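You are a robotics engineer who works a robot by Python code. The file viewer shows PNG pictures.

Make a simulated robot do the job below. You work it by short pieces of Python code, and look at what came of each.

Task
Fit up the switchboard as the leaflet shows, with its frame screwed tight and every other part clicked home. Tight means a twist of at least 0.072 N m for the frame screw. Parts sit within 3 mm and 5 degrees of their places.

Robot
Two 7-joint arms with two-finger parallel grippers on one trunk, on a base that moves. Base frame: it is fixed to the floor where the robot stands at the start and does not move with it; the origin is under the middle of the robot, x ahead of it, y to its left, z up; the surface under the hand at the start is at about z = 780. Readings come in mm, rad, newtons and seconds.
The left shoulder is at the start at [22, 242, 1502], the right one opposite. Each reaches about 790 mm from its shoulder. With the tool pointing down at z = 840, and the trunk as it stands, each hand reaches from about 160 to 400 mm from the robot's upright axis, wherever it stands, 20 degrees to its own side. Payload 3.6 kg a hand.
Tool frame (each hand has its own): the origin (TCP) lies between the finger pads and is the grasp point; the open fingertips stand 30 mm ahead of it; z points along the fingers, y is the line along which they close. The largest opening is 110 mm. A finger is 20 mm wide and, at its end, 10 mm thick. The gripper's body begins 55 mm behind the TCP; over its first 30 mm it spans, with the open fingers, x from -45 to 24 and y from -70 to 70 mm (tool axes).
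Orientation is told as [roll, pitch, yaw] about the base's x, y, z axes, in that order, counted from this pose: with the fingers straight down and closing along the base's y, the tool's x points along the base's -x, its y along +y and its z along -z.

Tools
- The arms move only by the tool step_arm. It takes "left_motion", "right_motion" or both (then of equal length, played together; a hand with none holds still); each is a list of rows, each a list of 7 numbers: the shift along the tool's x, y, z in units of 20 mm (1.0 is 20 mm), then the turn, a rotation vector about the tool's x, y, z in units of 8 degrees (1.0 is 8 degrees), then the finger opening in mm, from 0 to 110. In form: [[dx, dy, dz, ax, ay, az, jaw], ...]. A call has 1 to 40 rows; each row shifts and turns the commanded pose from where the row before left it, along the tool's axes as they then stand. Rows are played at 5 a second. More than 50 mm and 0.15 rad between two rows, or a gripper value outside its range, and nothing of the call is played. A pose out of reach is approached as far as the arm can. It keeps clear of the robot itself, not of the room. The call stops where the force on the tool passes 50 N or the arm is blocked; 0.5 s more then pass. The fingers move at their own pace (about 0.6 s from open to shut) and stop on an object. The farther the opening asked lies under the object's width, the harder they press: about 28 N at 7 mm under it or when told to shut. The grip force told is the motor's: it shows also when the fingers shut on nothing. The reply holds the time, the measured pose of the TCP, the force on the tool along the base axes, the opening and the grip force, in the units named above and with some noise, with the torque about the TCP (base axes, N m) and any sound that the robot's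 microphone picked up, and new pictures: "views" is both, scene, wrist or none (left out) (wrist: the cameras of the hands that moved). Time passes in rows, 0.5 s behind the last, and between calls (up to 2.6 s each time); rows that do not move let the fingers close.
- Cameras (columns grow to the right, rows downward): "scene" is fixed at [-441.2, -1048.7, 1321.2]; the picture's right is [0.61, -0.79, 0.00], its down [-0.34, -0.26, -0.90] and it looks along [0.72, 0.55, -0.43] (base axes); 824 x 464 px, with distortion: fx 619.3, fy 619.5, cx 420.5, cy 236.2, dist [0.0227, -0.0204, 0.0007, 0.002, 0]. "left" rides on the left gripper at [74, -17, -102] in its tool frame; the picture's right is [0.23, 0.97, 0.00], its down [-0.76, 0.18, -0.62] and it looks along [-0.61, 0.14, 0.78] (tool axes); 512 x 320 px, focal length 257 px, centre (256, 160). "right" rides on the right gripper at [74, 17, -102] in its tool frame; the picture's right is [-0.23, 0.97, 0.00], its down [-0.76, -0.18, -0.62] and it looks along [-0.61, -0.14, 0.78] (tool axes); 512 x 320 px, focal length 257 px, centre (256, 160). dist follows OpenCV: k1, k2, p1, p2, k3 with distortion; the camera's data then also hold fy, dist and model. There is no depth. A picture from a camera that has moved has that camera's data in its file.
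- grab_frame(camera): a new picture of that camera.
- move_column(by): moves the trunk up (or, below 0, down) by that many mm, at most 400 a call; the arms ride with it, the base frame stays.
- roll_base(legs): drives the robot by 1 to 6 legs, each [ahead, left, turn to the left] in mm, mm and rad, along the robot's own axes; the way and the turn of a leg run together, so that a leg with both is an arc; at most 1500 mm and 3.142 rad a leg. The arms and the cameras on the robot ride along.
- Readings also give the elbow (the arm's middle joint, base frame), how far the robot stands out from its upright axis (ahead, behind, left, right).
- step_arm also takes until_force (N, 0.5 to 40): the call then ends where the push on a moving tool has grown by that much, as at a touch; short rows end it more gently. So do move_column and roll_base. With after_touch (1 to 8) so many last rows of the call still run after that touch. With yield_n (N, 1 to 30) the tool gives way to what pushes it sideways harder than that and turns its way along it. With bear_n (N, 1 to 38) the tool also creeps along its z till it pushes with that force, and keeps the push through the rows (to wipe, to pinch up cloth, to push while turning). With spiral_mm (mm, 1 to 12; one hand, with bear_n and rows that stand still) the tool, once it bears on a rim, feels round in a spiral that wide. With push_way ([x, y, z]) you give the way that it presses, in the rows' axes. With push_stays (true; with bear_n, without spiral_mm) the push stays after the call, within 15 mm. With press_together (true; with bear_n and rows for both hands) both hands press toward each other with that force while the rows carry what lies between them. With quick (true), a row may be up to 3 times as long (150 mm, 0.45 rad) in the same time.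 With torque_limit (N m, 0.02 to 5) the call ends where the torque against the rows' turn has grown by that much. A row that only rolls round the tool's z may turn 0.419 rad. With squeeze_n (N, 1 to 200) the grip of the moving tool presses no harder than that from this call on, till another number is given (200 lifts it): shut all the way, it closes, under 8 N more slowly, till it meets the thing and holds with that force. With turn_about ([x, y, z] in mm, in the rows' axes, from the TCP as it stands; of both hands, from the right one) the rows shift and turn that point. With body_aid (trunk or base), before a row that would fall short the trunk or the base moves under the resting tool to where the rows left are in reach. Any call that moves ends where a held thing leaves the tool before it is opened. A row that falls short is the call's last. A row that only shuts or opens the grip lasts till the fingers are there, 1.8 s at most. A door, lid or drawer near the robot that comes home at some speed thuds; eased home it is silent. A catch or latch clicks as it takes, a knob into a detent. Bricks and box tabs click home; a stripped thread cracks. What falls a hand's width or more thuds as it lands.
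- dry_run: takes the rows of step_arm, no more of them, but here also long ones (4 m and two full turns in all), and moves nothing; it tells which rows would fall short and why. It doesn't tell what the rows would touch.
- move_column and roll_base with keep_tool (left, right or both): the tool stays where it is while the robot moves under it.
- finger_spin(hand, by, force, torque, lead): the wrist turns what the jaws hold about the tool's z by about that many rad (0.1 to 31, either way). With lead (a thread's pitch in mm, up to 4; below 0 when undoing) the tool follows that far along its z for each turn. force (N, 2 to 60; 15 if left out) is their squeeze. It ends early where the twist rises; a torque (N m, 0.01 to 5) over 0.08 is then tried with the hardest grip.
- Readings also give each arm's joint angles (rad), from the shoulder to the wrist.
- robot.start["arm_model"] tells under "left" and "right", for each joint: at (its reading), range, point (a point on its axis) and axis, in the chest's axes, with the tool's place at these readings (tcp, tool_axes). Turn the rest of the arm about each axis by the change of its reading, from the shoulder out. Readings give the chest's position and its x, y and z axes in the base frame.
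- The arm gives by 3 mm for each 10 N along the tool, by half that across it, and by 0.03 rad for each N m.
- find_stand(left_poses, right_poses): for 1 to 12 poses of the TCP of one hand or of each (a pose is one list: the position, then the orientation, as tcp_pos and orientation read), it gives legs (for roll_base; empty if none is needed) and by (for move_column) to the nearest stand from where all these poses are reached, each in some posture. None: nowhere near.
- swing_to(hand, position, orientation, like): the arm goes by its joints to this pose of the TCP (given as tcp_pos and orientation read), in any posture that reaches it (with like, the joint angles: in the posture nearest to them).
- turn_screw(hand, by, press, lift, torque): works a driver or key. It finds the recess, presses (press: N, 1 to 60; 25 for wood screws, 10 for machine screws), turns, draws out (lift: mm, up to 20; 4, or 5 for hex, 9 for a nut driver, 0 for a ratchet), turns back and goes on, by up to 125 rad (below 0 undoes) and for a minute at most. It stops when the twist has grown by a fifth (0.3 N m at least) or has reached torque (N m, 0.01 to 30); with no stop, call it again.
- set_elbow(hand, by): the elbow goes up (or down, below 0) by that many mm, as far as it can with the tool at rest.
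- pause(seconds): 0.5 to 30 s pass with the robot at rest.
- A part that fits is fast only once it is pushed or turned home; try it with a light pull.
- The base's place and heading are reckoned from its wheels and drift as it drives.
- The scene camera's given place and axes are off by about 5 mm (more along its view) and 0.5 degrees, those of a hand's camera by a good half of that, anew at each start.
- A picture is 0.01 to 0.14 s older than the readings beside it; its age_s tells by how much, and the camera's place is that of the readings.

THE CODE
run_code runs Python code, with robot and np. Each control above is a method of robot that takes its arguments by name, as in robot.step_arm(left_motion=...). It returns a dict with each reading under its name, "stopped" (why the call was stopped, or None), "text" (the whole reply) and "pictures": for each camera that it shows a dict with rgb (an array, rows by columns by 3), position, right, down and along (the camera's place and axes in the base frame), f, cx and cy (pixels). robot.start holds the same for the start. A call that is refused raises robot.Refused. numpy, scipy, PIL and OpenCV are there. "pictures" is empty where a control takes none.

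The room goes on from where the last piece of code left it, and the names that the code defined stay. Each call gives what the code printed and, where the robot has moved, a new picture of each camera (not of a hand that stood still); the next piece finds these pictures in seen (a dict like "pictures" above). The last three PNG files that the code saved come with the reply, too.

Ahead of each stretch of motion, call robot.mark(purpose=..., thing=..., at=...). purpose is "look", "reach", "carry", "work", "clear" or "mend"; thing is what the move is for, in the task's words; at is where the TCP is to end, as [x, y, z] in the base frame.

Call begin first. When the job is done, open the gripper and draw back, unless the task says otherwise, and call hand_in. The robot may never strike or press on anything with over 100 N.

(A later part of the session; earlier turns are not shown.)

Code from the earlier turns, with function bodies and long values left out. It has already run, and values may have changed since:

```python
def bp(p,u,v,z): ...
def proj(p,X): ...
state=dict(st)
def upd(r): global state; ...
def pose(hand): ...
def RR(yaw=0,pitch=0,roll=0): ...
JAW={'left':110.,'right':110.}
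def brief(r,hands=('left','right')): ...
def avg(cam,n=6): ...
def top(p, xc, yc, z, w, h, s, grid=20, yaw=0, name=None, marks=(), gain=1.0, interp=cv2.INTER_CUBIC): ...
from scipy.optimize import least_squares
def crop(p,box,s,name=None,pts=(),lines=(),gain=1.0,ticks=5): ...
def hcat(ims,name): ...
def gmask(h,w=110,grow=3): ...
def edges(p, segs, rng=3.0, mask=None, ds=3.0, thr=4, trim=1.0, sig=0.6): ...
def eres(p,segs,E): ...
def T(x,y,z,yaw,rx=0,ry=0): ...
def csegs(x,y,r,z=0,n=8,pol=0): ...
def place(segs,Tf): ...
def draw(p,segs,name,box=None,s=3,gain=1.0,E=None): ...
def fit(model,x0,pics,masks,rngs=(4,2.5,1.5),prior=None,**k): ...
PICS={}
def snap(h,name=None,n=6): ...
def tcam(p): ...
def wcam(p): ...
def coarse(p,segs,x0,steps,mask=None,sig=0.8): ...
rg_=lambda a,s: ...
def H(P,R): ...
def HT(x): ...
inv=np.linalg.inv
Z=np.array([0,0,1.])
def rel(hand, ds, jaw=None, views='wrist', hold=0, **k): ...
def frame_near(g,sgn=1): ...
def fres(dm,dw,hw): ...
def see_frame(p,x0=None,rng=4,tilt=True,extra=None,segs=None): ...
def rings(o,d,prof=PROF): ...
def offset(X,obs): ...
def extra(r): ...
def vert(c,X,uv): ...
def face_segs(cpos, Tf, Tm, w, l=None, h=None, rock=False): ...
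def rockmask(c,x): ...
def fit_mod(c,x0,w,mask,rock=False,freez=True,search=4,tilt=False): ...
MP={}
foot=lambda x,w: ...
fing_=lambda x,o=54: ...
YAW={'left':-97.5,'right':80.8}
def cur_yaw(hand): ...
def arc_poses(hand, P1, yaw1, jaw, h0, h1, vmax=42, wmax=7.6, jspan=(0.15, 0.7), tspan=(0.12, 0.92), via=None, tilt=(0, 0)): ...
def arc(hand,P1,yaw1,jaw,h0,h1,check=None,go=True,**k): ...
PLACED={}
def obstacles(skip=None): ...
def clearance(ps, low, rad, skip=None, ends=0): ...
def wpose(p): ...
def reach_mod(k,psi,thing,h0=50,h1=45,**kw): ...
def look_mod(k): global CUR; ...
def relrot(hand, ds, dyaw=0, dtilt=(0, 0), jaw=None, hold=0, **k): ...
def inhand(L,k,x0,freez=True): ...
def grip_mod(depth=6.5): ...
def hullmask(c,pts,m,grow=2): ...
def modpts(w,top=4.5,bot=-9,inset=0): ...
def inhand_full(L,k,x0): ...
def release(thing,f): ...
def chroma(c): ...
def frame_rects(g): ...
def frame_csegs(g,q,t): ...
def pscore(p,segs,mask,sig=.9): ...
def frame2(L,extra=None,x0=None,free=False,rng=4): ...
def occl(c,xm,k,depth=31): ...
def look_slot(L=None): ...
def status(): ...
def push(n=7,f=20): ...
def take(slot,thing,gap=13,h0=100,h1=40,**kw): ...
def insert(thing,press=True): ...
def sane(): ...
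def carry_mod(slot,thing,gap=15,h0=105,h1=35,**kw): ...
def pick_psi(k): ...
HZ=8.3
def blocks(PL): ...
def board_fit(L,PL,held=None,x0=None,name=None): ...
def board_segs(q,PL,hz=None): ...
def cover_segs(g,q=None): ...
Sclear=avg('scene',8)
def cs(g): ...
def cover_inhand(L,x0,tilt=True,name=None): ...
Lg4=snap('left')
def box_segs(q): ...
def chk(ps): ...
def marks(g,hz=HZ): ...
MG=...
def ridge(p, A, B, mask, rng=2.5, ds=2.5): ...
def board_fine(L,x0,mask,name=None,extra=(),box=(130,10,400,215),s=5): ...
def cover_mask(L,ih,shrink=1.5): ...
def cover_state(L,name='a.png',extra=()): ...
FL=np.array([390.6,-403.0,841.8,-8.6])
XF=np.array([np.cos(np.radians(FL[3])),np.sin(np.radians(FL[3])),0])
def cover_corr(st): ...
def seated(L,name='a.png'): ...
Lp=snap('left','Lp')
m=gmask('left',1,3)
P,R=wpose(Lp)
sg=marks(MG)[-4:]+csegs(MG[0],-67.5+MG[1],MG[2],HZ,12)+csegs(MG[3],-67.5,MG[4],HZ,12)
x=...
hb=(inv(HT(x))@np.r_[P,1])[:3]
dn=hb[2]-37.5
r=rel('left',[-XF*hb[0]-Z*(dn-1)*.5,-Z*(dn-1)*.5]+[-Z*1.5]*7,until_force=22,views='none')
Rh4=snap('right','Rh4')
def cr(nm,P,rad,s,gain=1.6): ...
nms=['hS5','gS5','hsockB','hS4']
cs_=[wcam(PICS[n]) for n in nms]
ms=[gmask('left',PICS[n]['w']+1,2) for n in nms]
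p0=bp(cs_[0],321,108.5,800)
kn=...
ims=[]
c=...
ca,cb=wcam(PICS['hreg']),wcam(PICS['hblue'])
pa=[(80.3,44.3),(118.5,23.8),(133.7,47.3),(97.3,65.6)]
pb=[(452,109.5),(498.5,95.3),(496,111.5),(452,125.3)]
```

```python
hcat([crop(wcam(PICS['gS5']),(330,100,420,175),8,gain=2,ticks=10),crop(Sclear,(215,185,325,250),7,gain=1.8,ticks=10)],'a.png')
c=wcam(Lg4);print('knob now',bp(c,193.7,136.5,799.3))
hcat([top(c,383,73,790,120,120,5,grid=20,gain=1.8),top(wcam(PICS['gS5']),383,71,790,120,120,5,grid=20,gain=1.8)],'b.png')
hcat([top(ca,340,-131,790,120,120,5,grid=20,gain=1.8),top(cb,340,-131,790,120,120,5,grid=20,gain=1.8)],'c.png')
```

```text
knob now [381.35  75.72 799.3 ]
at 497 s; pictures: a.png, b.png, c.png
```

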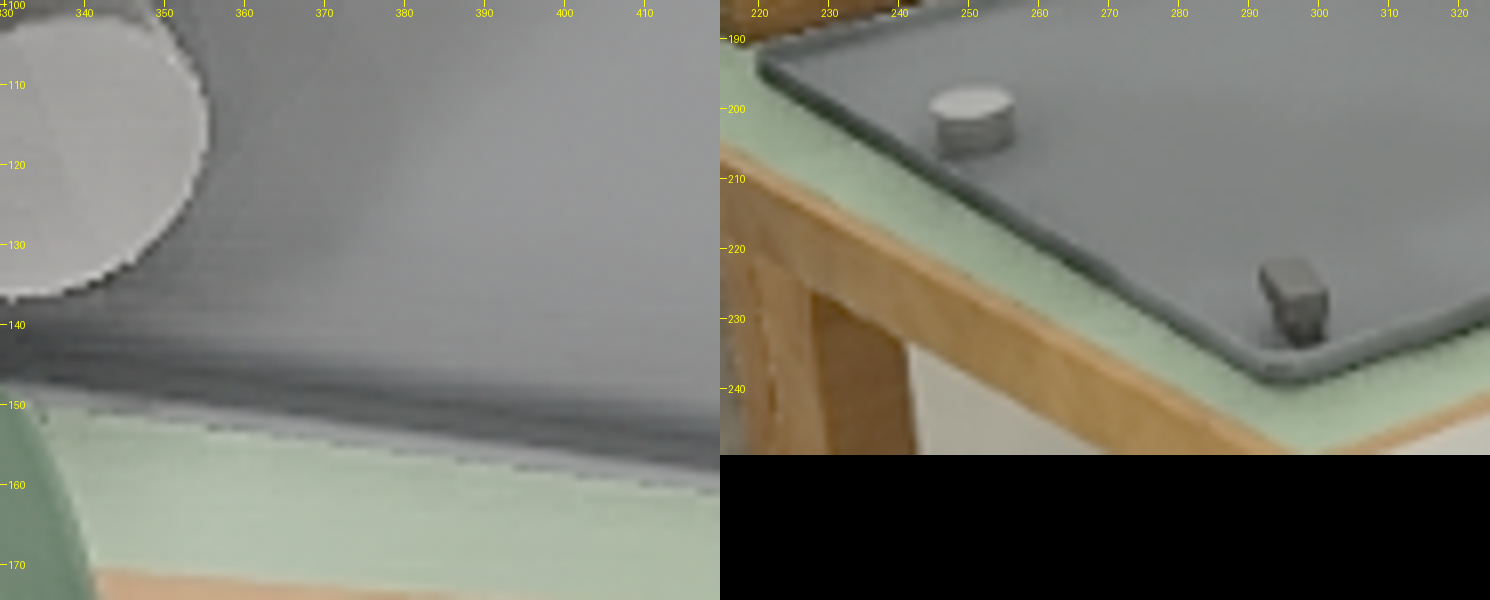

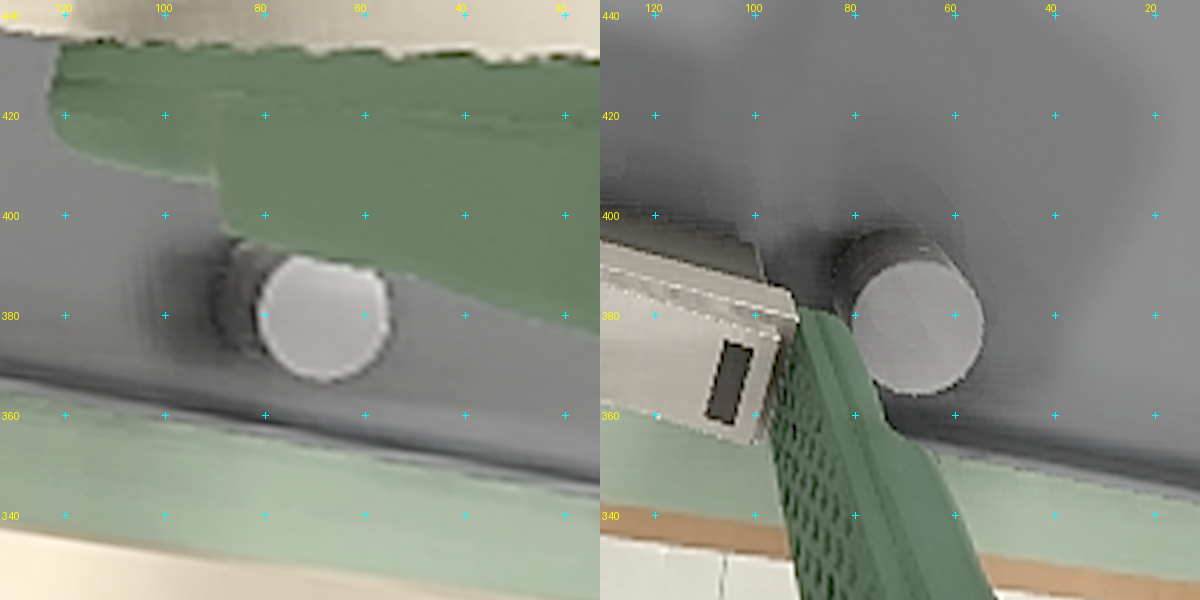

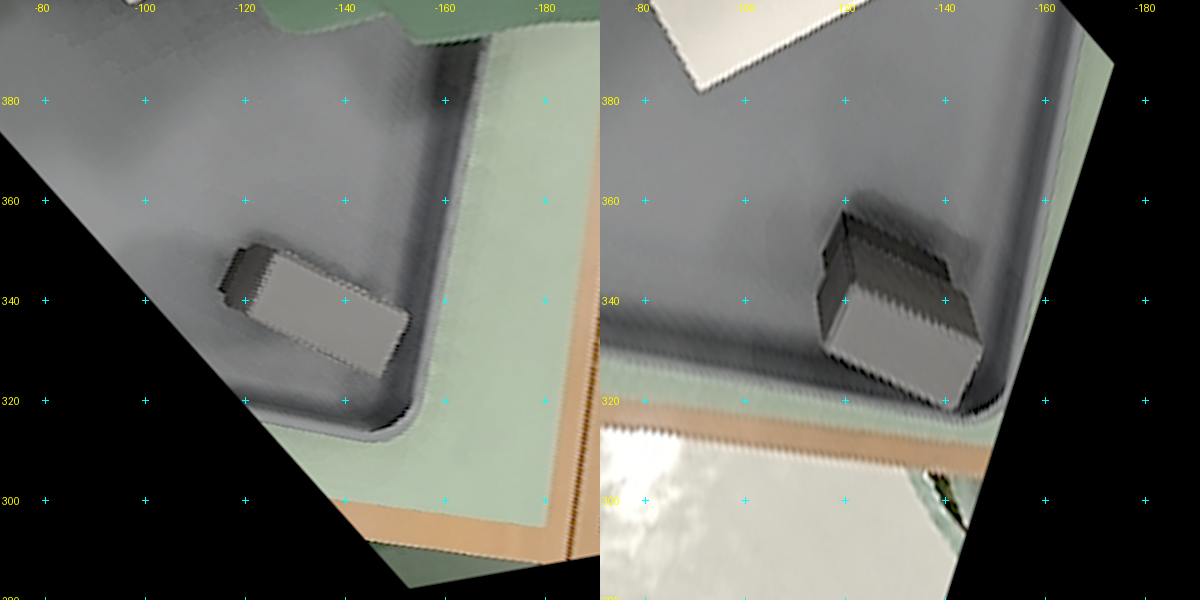

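```python
KN=np.array([382.2,74.5,799.3]);KR=12.4
robot.mark(purpose='reach',thing='knob',at=[382.2,74.5,822.])
YAW['left']=np.degrees(state['left_orientation'][2])
def chk(ps): print([np.round(p[0]).tolist() for p in ps])
arc('left',[KN[0],KN[1],839],-98.5,37,55,55,check=chk,via=[(440,-150,915)],jspan=(.3,.8))
def fit_knob(c,x0,m,r=None,name='a.png',search=5):
    sg=lambda r:csegs(0,0,r,0,24)
    x=coarse(c,sg(KR),[*x0,0],[rg_(search,1),rg_(search,1),[0],[0]],m)[:3]
    y=fit(lambda y,i:place(sg(KR),T(*y,0)),x,[c],[m],rngs=(2.5,2,1.5),ds=1.5,trim=.2)
    q=proj(c,y)[0].astype(int)
    if name: draw(c,place(sg(KR)+csegs(0,0,KR,-15,24),T(*y,0)),name,(int(q[0])-70,int(q[1])-50,int(q[0])+70,int(q[1])+45),9,gain=1.6)
    return y
Lk=snap('left','Lk');c=wcam(Lk);kx=fit_knob(c,KN,gmask('left',Lk['w']+1,2));print(kx,kx-pose('left')[0])
```

```text
[[390.0, -403.0, 891.0], [393.0, -386.0, 905.0], [397.0, -349.0, 913.0], [400.0, -307.0, 915.0], [402.0, -265.0, 914.0], [403.0, -223.0, 913.0], [403.0, -182.0, 910.0], [403.0, -140.0, 907.0], [401.0, -98.0, 902.0], [398.0, -57.0, 897.0], [395.0, -16.0, 890.0], [390.0, 25.0, 881.0], [385.0, 60.0, 867.0], [382.0, 73.0, 851.0], [382.0, 74.0, 839.0]]
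left pos [383.4, 75.8, 838.5] ori [  0.06   0.17 -98.55] F [-0.6, -1.1, 0.6] T [0.03, -0.02, -0.02] w 36.4 g 0.0
t 501.2 stopped None ["left joints allow a turn about the tool's z of: [2.269, -3.665]"]
elbow [210.7, 208.7, 1223.4] q [0.723, 1.693, -1.374, 2.14, 1.457, -1.025, -0.665]
n [24] median res 0.11
[382.45  74.95 798.26] [ -0.95  -0.85 -40.24]
at 501 s; pictures: scene, left, a.png
```

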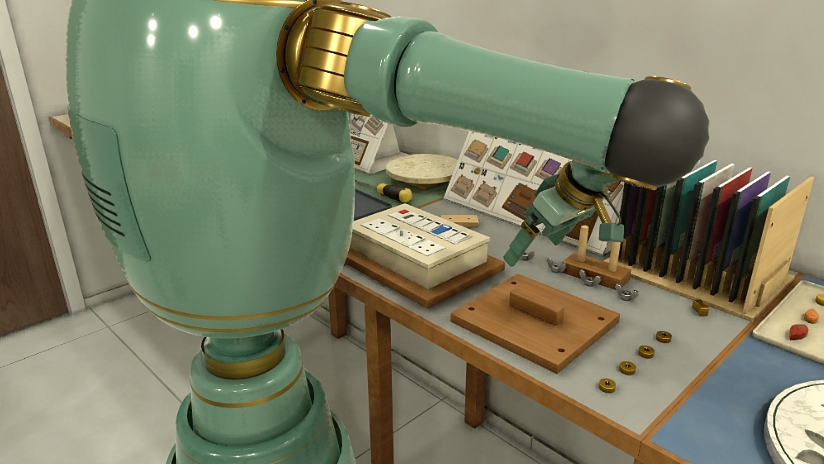

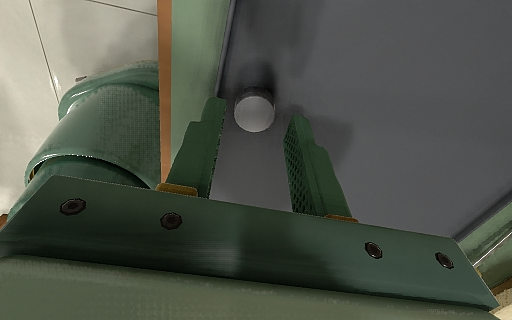

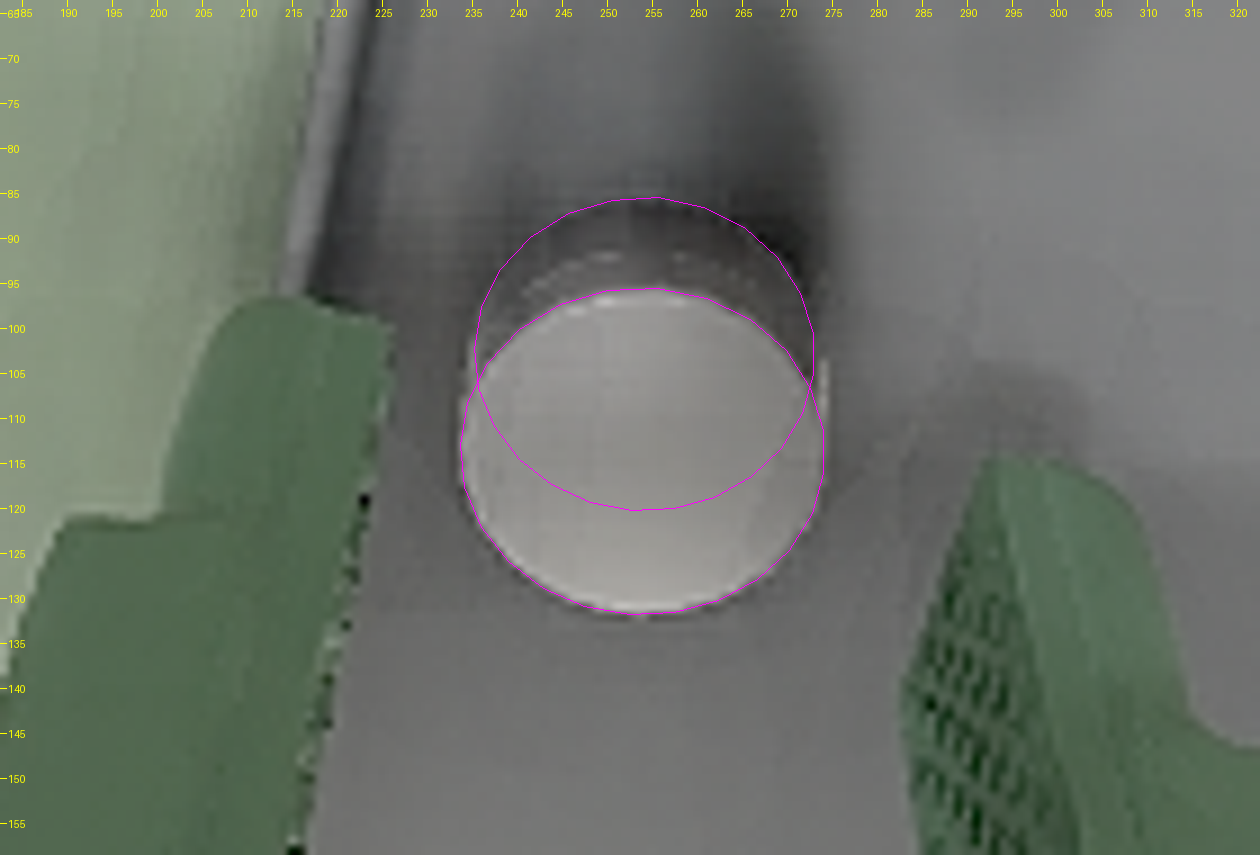

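```python
P,R=wpose(Lk);d=kx-P;dz=d[2]+30-9;d[2]=0
r=relrot('left',[d+Z*dz*.25,Z*dz*.3,Z*dz*.27,Z*dz*.18],0,jaw=36,until_force=4);assert not r['stopped']
Lk1=snap('left','Lk1');k1=fit_knob(tcam(Lk1),[0,0,21],gmask('left',Lk1['w']+1,2),name=None,search=2);print(k1)
r=rel('left',[Z*0],jaw=0,squeeze_n=200,views='none');assert 22<r['left_grip_width']<28
Lk2=snap('left','Lk2');c=tcam(Lk2);m=gmask('left',Lk2['w']+1,1)
sg=csegs(0,0,KR,0,24);k2=fit(lambda y,i:place(sg,T(*y,0)),k1,[c],[m],rngs=(2.5,2,1.5),ds=1.5,trim=.2);print(k2)
draw(c,place(sg+csegs(0,0,KR,15,24),T(*k2,0)),'a.png',(200,80,310,165),11,gain=1.7)
crop(c,(200,80,310,165),11,'b.png',gain=1.7)
```

```text
left pos [383.1, 74.2, 821.8] ori [  0.     0.17 -98.55] F [0.1, 0.3, 2.8] T [-0.03, 0.03, -0.03] w 36.4 g 0.3
t 502.8 stopped stopped in row 4 (left hand): the force on the tool changed by as much as was asked; the commanded pose now lies on the row's line, as far along as the tool got ["left joints allow a turn about the tool's z of: [2.269, -3.665]", "stopped in row 4 (left hand): the force on the tool changed by as much as was asked; the commanded pose now lies on the row's line, as far along as the tool got"]
Traceback (most recent call last):
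  File "code143", line 2, in <module>
    r=relrot('left',[d+Z*dz*.25,Z*dz*.3,Z*dz*.27,Z*dz*.18],0,jaw=36,until_force=4);assert not r['stopped']
                                                                                          ^^^^^^^^^^^^^^^^
AssertionError
at 503 s; pictures: scene, left
```

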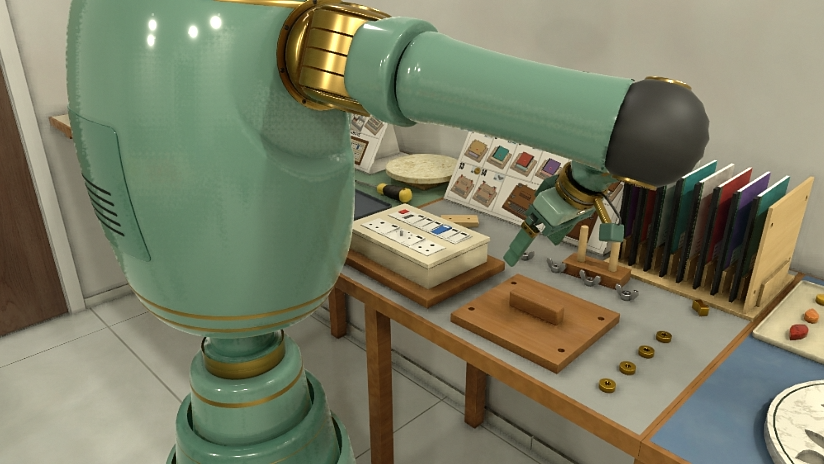

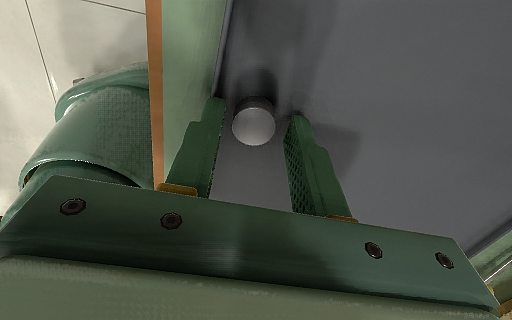

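```python
Lk1=snap('left','Lk1');k1=fit_knob(tcam(Lk1),[0,0,23],gmask('left',Lk1['w']+1,2),name='c.png',search=2);print(k1)
assert abs(k1[1])<2 and k1[2]<25
R=pose('left')[1];rows=[[*map(float,R.T@(Z*1.1)/20),0,0,0,36],[0,0,0,0,0,0,0]]
r=upd(robot.step_arm(left_motion=rows,views='none',squeeze_n=200));JAW['left']=0;brief(r,('left',));assert 22<r['left_grip_width']<28
Lk2=snap('left','Lk2');c=tcam(Lk2);m=gmask('left',Lk2['w']+1,1)
sg=csegs(0,0,KR,0,24);k2=fit(lambda y,i:place(sg,T(*y,0)),[k1[0],0,k1[2]+.5],[c],[m],rngs=(2.5,2,1.5),ds=1.5,trim=.2);print(k2)
draw(c,place(sg+csegs(0,0,KR,15,24),T(*k2,0)),'a.png',(200,80,310,165),11,gain=1.7)
crop(c,(200,80,310,165),11,'b.png',gain=1.7)
```

```text
n [24] median res 0.14
[-0.5  -1.2  24.52]
left pos [382.8, 75.7, 822.8] ori [  0.     0.06 -98.55] F [-0.9, 0.0, 0.4] T [-0.03, 0.03, 0.0] w 24.8 g 28.5
t 503.5 stopped None ["left joints allow a turn about the tool's z of: [2.269, -3.665]"]
n [16] median res 0.11
[-1.   -0.15 24.62]
at 504 s; pictures: scene, left, c.png, a.png, b.png
```

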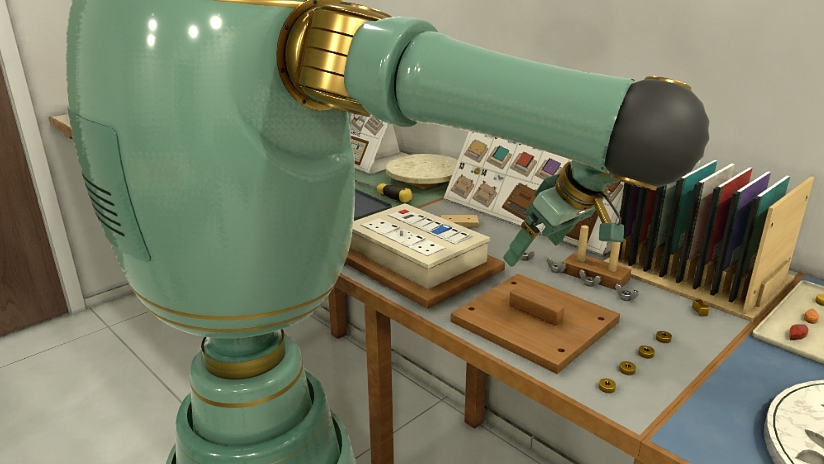

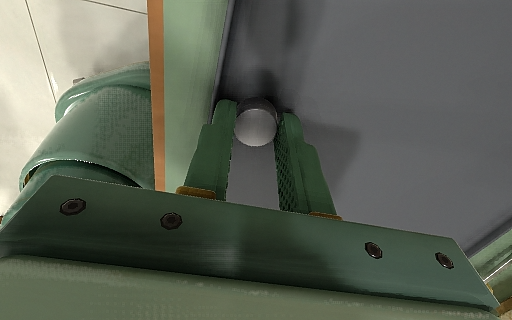

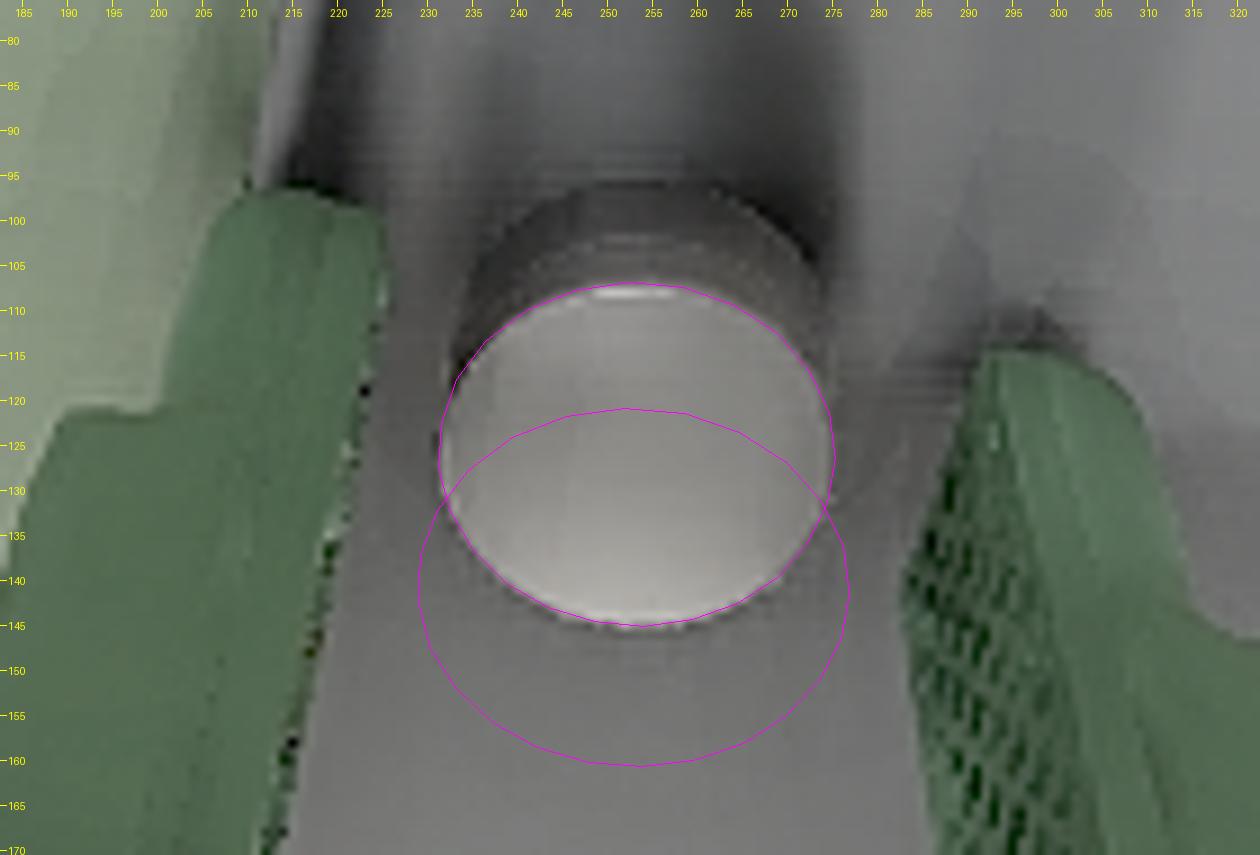

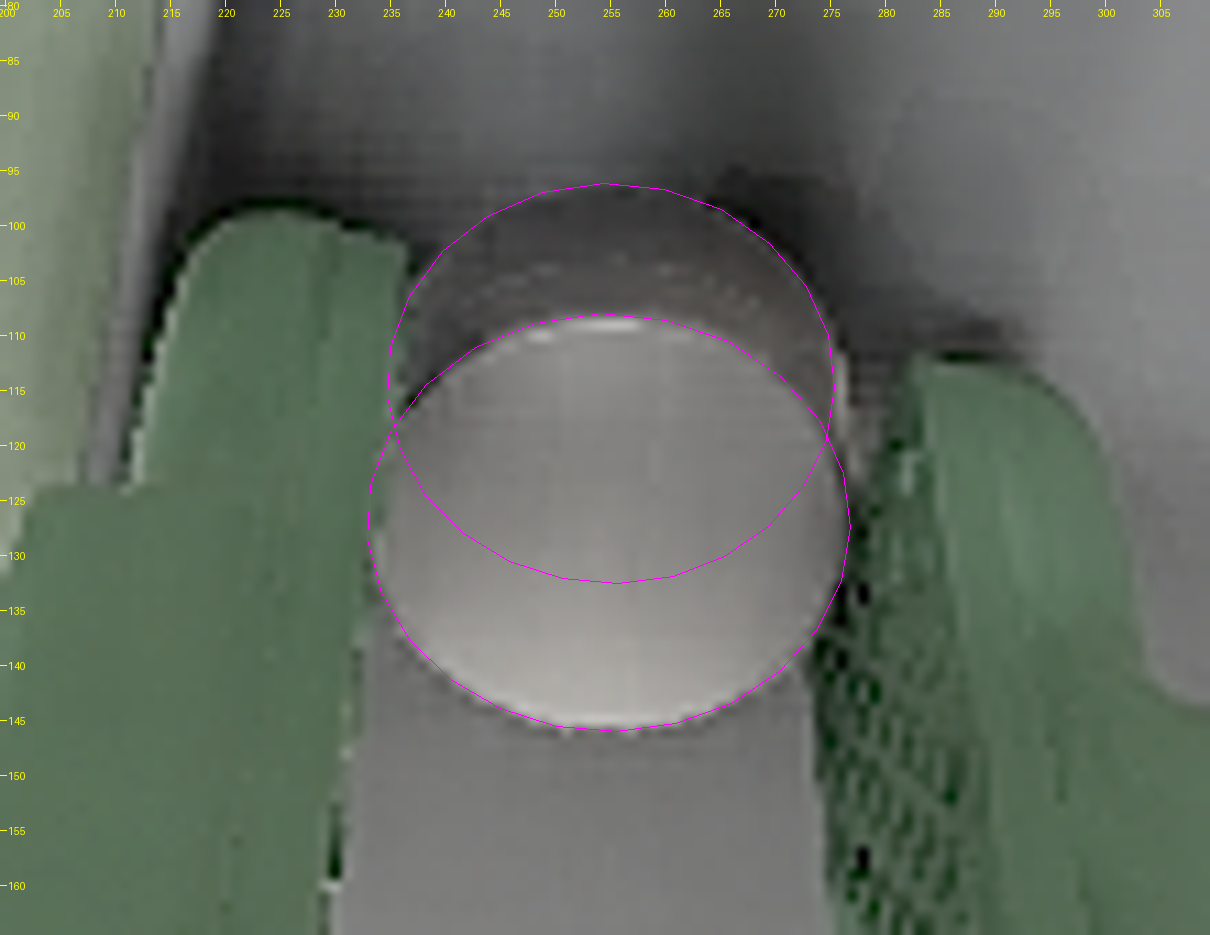

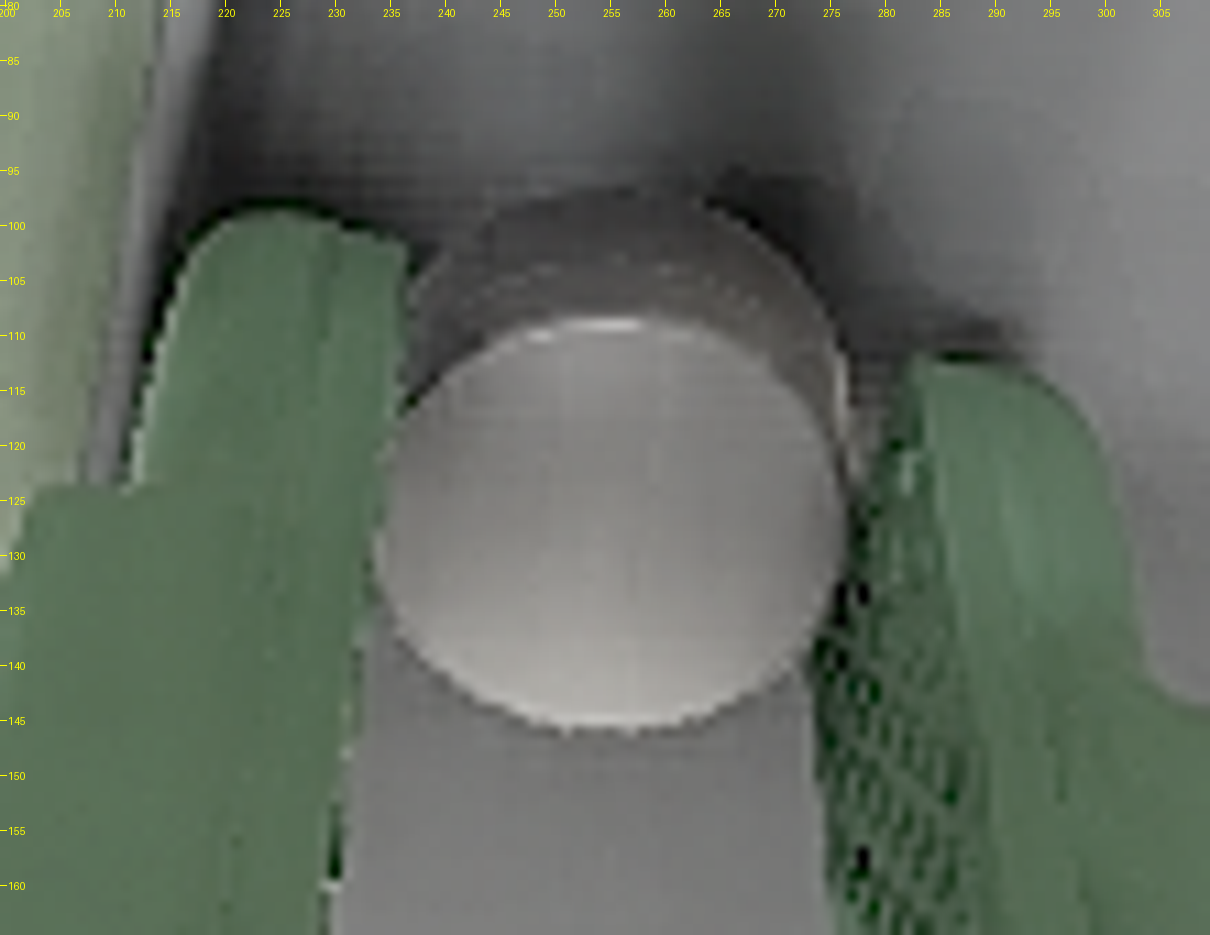

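```python
def dots(g,hz=HZ,xc=-33.9):
    Rr,a0,r0,dr=g[:4];s=[]
    for i in range(5):
        a=np.radians(a0*(2-i)/2);s+=csegs(xc+Rr*np.cos(a),Rr*np.sin(a),r0+dr*i,hz,8)
    return s
L=PICS['hreg'];c=wcam(L);m=gmask('left',L['w']+2,2);MH=7.6
xr,_=fit_mod(c,MP['reg'],44.4,m,search=3);MH=9;print(xr)
for p in((267.9,88),(282.4,101.4),(283.4,119.4),(272.1,133.4),(254,137.8)):
    w=(inv(HT(xr))@np.r_[bp(c,*p,xr[2]),1])[:2];print(w,np.linalg.norm(w).round(2),np.degrees(np.arctan2(w[1],w[0])).round(1))
DG=fit(lambda y,i:place(dots(y,0,0),T(xr[0]+y[4],xr[1]+y[5],*xr[2:])),[17.6,70,1.1,.25,0,0],[c],[m],rngs=(2,1.5,1.2),ds=1,trim=.1);print(DG)
for h in(9,10,11,12): print(h,(inv(HT(xr))@np.r_[bp(c,255.7,120.3,xr[2]+h),1])[:2])
draw(c,place(dots(DG,0,0)+csegs(0,0,3,0,12)+csegs(0,0,2.2,11,12)+csegs(0,0,3,10,12),T(*xr)),'a.png',(225,75,300,150),12)
```

```text
n [146] median res 0.15
[426.97 -99.89 815.69  28.62]
[ 3.23 17.55] 17.84 79.6
[13.78 11.48] 17.93 39.8
[17.91 -0.03] 17.91 -0.1
[ 13.78 -11.6 ] 18.01 -40.1
[  3.09 -17.64] 17.91 -80.1
n [40] median res 0.05
[17.96 79.83  0.91  0.31  0.16 -0.09]
9 [0.09 0.32]
10 [-0.03  0.87]
11 [-0.16  1.42]
12 [-0.28  1.98]
at 504 s; pictures: a.png
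```

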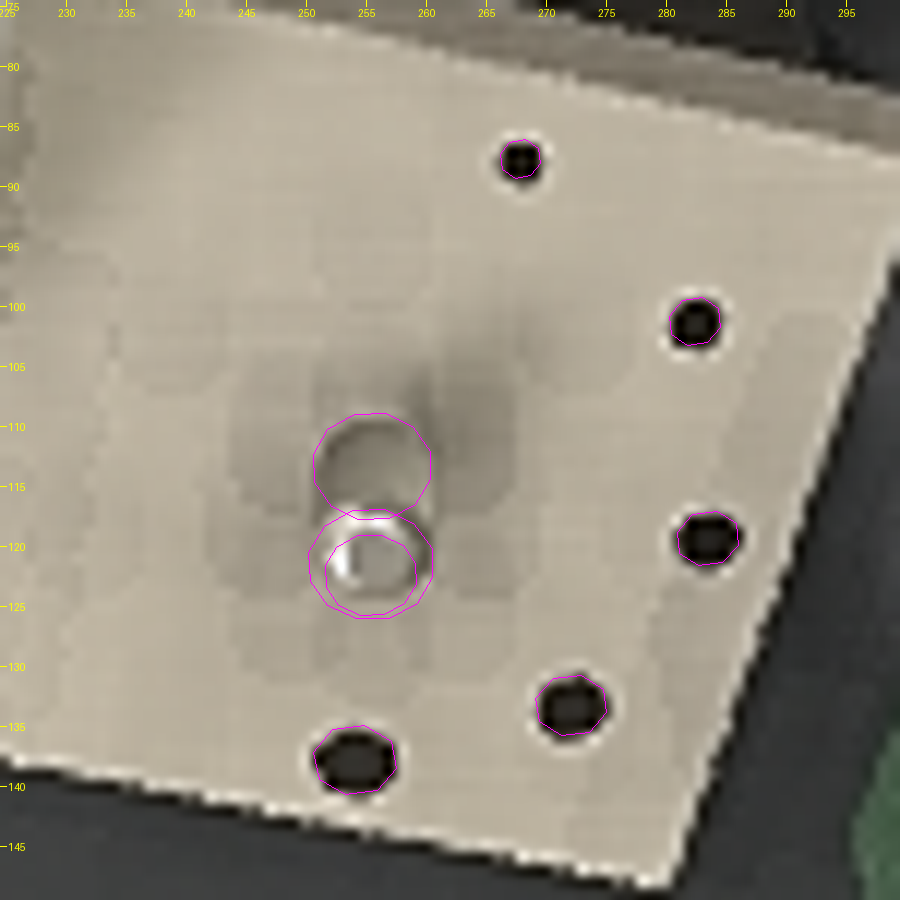

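```python
FL=np.array([390.8,-403.0,841.7,-8.5]);psi=FL[3]-90
G=T(*FL)([-33.9,0,HZ+9+5+15])-RR(psi)@np.array([k2[0],0,k2[2]]);print(G)
robot.mark(purpose='carry',thing='knob',at=[float(v) for v in G-Z*14])
arc('left',G,psi,0,110,35,check=chk,via=[(470,-140,925)])
Lk3=snap('left','Lk3');Rk=snap('right','Rk3');Sk=avg('scene',10)
crop(wcam(Lk3),(150,0,400,210),6,'a.png',ticks=20)
q=proj(Sk,G-Z*35)[0].astype(int);print(q)
hcat([crop(Rk,(295,150,355,205),12,gain=1.2),crop(Sk,(375,195,430,250),12,gain=1.2)],'b.png')
```

```text
[ 357.42 -397.    903.62]
[[383.0, 76.0, 835.0], [384.0, 73.0, 856.0], [389.0, 53.0, 884.0], [395.0, 17.0, 901.0], [400.0, -22.0, 911.0], [402.0, -62.0, 917.0], [403.0, -102.0, 921.0], [402.0, -142.0, 924.0], [399.0, -182.0, 926.0], [395.0, -223.0, 927.0], [390.0, -263.0, 928.0], [383.0, -302.0, 927.0], [374.0, -342.0, 925.0], [365.0, -375.0, 921.0], [359.0, -394.0, 914.0], [357.0, -397.0, 904.0]]
left pos [357.4, -398.4, 903.5] ori [  0.     0.06 -98.55] F [-0.3, 0.4, 0.3] T [0.02, 0.02, -0.01] w 24.8 g 27.5
t 507.2 stopped None ["left joints allow a turn about the tool's z of: [4.189, -2.094]"]
elbow [431.0, -122.2, 1059.4] q [1.178, 0.188, -1.501, 1.99, 1.843, -2.164, 0.956]
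[403 217]
at 507 s; pictures: scene, left, a.png, b.png
```

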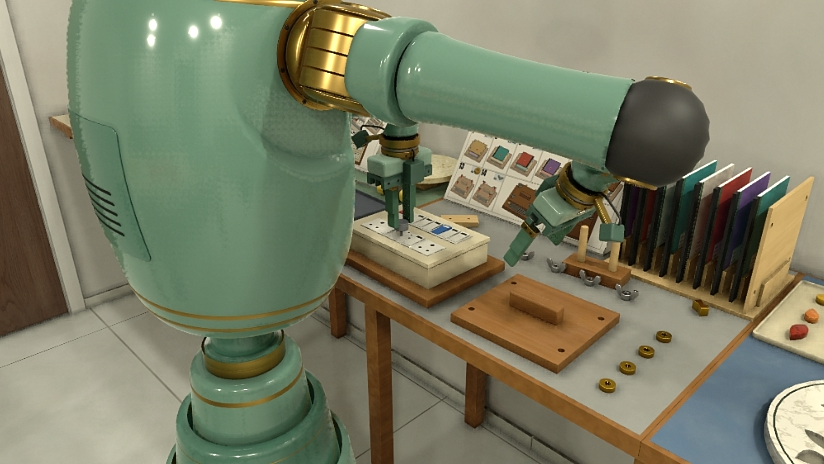

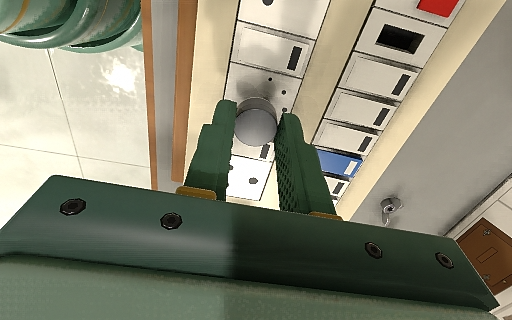

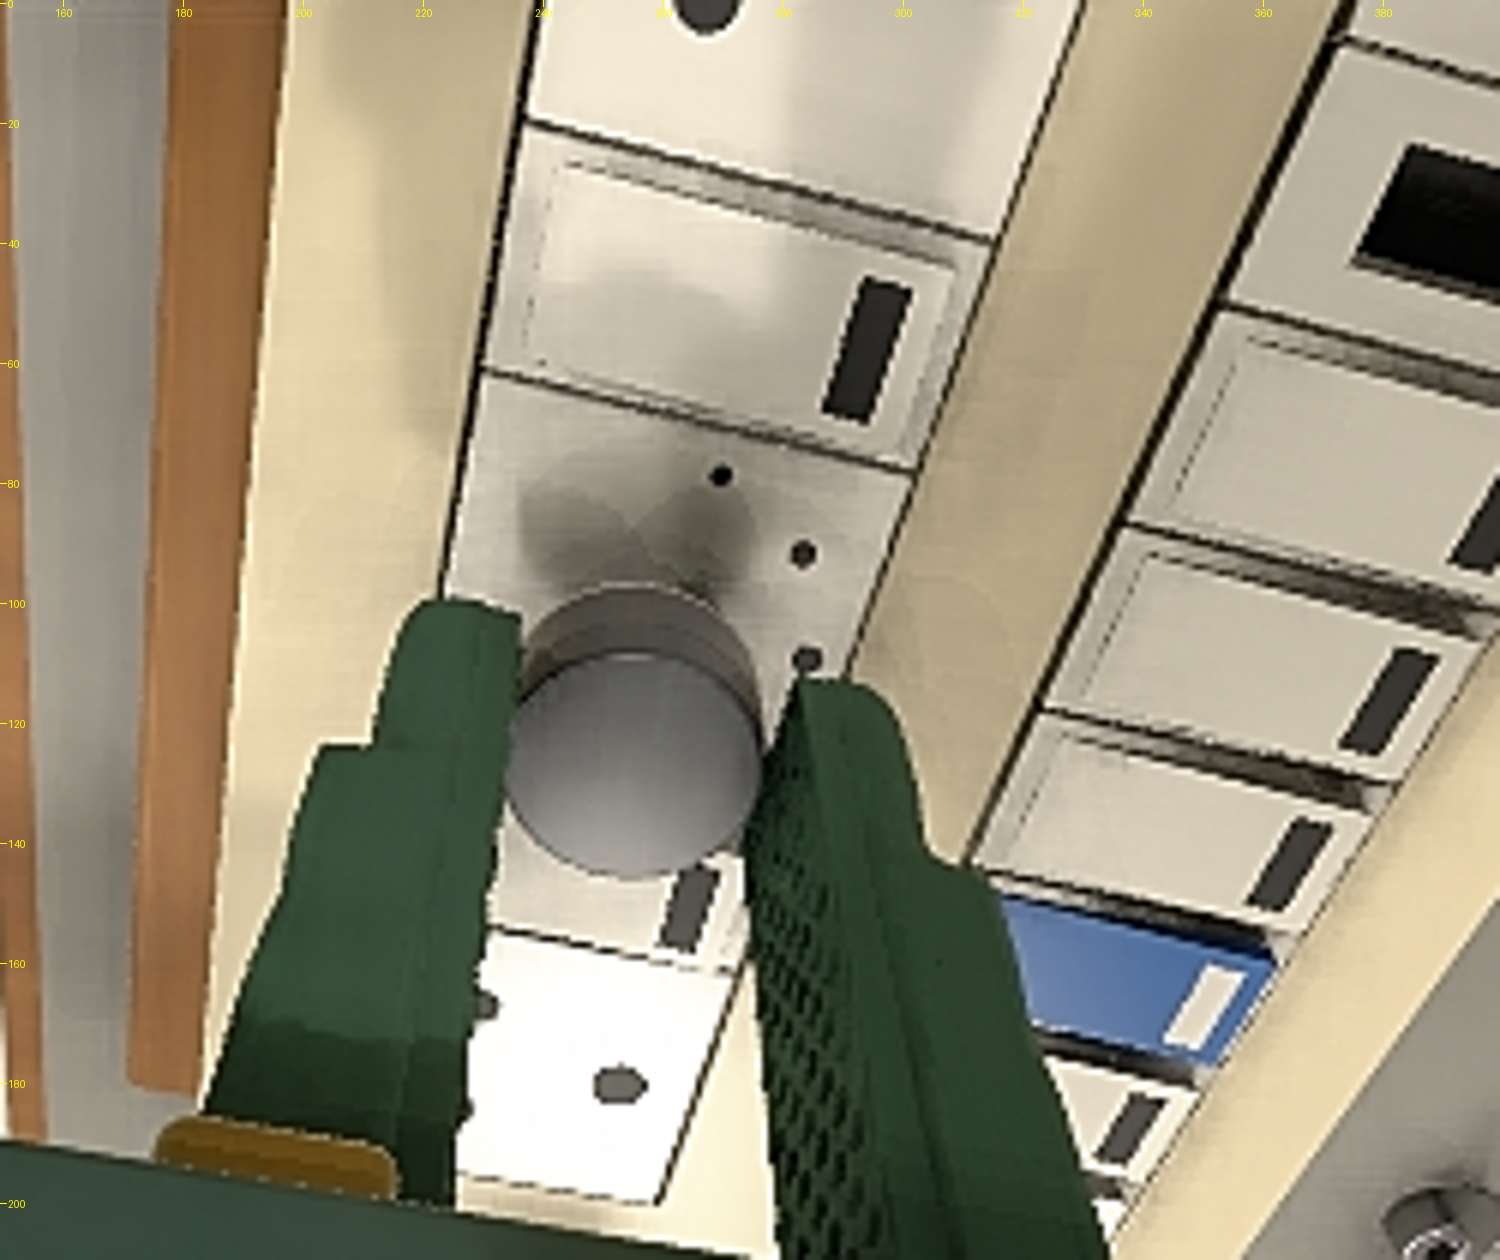

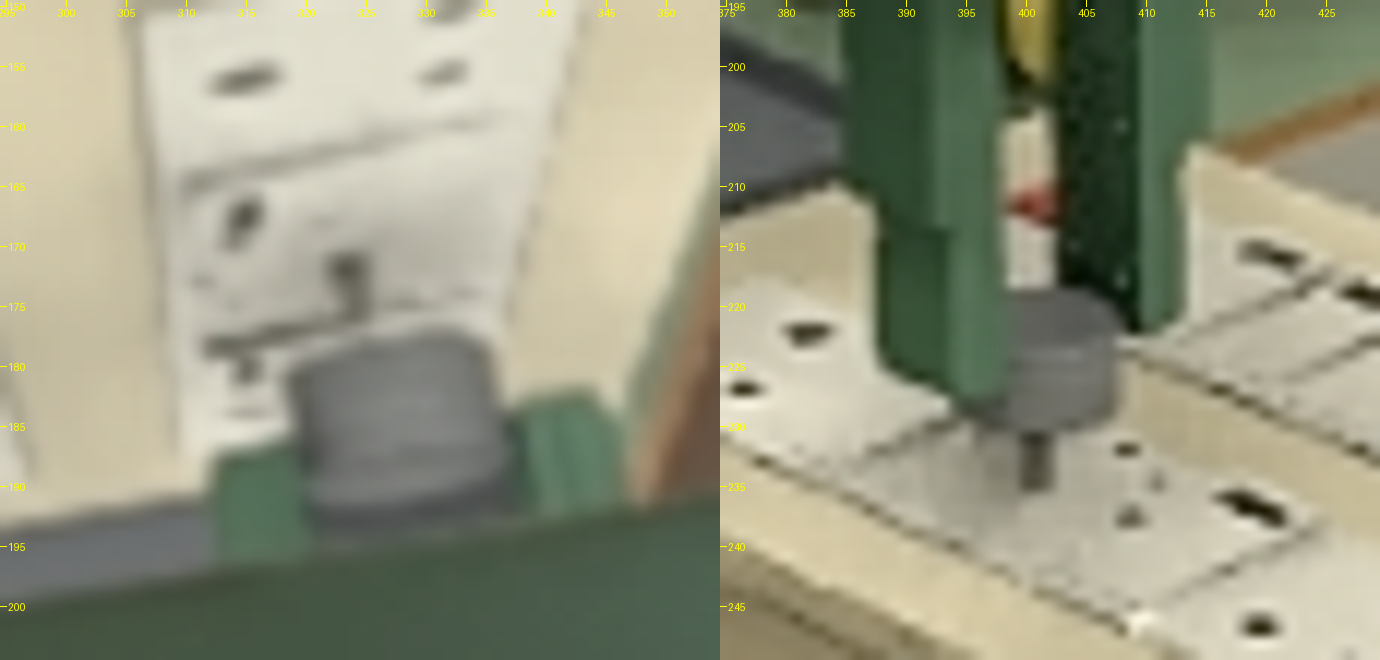

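```python
DG=np.array([17.96,80,1.15,.27])
def board_any(L,mask,name=None,box=(150,0,420,210),s=5,extra=(),x0=None):
    c=wcam(L);sg=marks(MG)+csegs(MG[0],-67.5+MG[1],MG[2],HZ,12)+csegs(MG[3],-67.5,MG[4],HZ,12)+dots(DG)+list(extra)
    SE=[((13,67.5),(55,67.5)),((-55,22.5),(-30,22.5)),((-55,-45),(-13,-45)),((-55,45),(-13,45)),((13,45),(55,45))]
    x=coarse(c,sg,FL if x0 is None else x0,[rg_(3,.5),rg_(3,.5),[0],[0]],mask)
    for rg in(2,1.5,1.2):
        E=edges(c,place(sg,T(*x)),rg,mask,ds=1.5,trim=.1,thr=4);Rg=[ridge(c,T(*x)([*a,HZ]),T(*x)([*b,HZ]),mask,rng=2) for a,b in SE]
        def f(y):
            o=[eres(c,place(sg,T(*y)),E)]
            for (a,b),q in zip(SE,Rg):
                if len(q): ab=proj(c,[T(*y)([*a,HZ]),T(*y)([*b,HZ])]);t=ab[1]-ab[0];t/=np.linalg.norm(t);o.append((q[:,1:]-ab[0])@[-t[1],t[0]])
            return np.concatenate(o)
        so=least_squares(f,x,loss='cauchy',f_scale=.4);x=so.x
    print('edges',len(E),[len(q) for q in Rg],'res',np.median(np.abs(so.fun)).round(2))
    if name: draw(c,place(sg+[((*a,HZ),(*b,HZ)) for a,b in SE],T(*x)),name,box,s,gain=1.1)
    return x
def cyl(r,zs,n=24): return np.array([(r*np.cos(t),r*np.sin(t),z) for t in np.arange(n)*2*np.pi/n for z in zs])
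L=Lk3;tc=tcam(L);m=gmask('left',L['w']+1,1);P,R=wpose(L)
mk=hullmask(tc,cyl(13,(23,41))+[k2[0],0,0],m.copy(),2)
xb=board_any(L,mk,'a.png');hb=(inv(HT(xb))@np.r_[P,1])[:3];print('board',xb,'hand on board',hb)
low=[s for s in csegs(0,0,1,0,24) if (s[0][0]+s[1][0])/2>.3]
for r_ in(12.1,12.25,12.4,12.55):
    sg=csegs(0,0,r_,0,24);y=fit(lambda y,i:place(sg,T(*y,0)),k2,[tc],[m],rngs=(2,1.5,1.2),ds=1.5,trim=.2)
    z=fit(lambda z,i:place([(np.array(a[0])*z[0],np.array(a[1])*z[0]) for a in low],T(y[0],y[1],y[2]+z[1],0)),[12.6,14.5],[tc],[m],rngs=(2,1.5,1.2),ds=1,trim=.2)
    w=(inv(HT(xb))@H(P,R)@np.r_[y[:2],y[2]+z[1],1])[:3];print(r_,y,z,'bottom from shaft',w-[-33.9,0,HZ+9])
# side and scene cameras: draw the model, tied to the shaft's foot
for nm,c,foot in(('r',wcam(Rk),None),('s',Sk,None)):
    print(nm,proj(c,T(*xb)([-33.9,0,HZ])),proj(c,T(*xb)([-33.9,0,HZ+9])))
```

```text
edges 85 [16, 9, 8, 16, 15] res 0.13
board [ 391.97 -403.13  841.7    -8.39] hand on board [-34.89  -0.37  61.8 ]
n [16] median res 0.13
n [18] median res 0.14
12.1 [-0.02 -0.52 22.39] [12.83 12.46] bottom from shaft [-1.52 -0.45  9.65]
n [16] median res 0.12
n [27] median res 0.18
12.25 [-0.94 -0.32 23.93] [12.99 12.63] bottom from shaft [-1.32 -1.37  7.95]
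n [16] median res 0.12
n [27] median res 0.18
12.4 [-1.85 -0.12 25.47] [13.15 12.78] bottom from shaft [-1.12 -2.29  6.26]
n [16] median res 0.12
n [27] median res 0.18
12.55 [-2.77  0.08 27.  ] [13.31 12.94] bottom from shaft [-0.93 -3.21  4.57]
r [[322.52 171.54]] [[323.8  177.24]]
s [[404.4  226.52]] [[404.34 222.03]]
at 507 s; pictures: a.png
```

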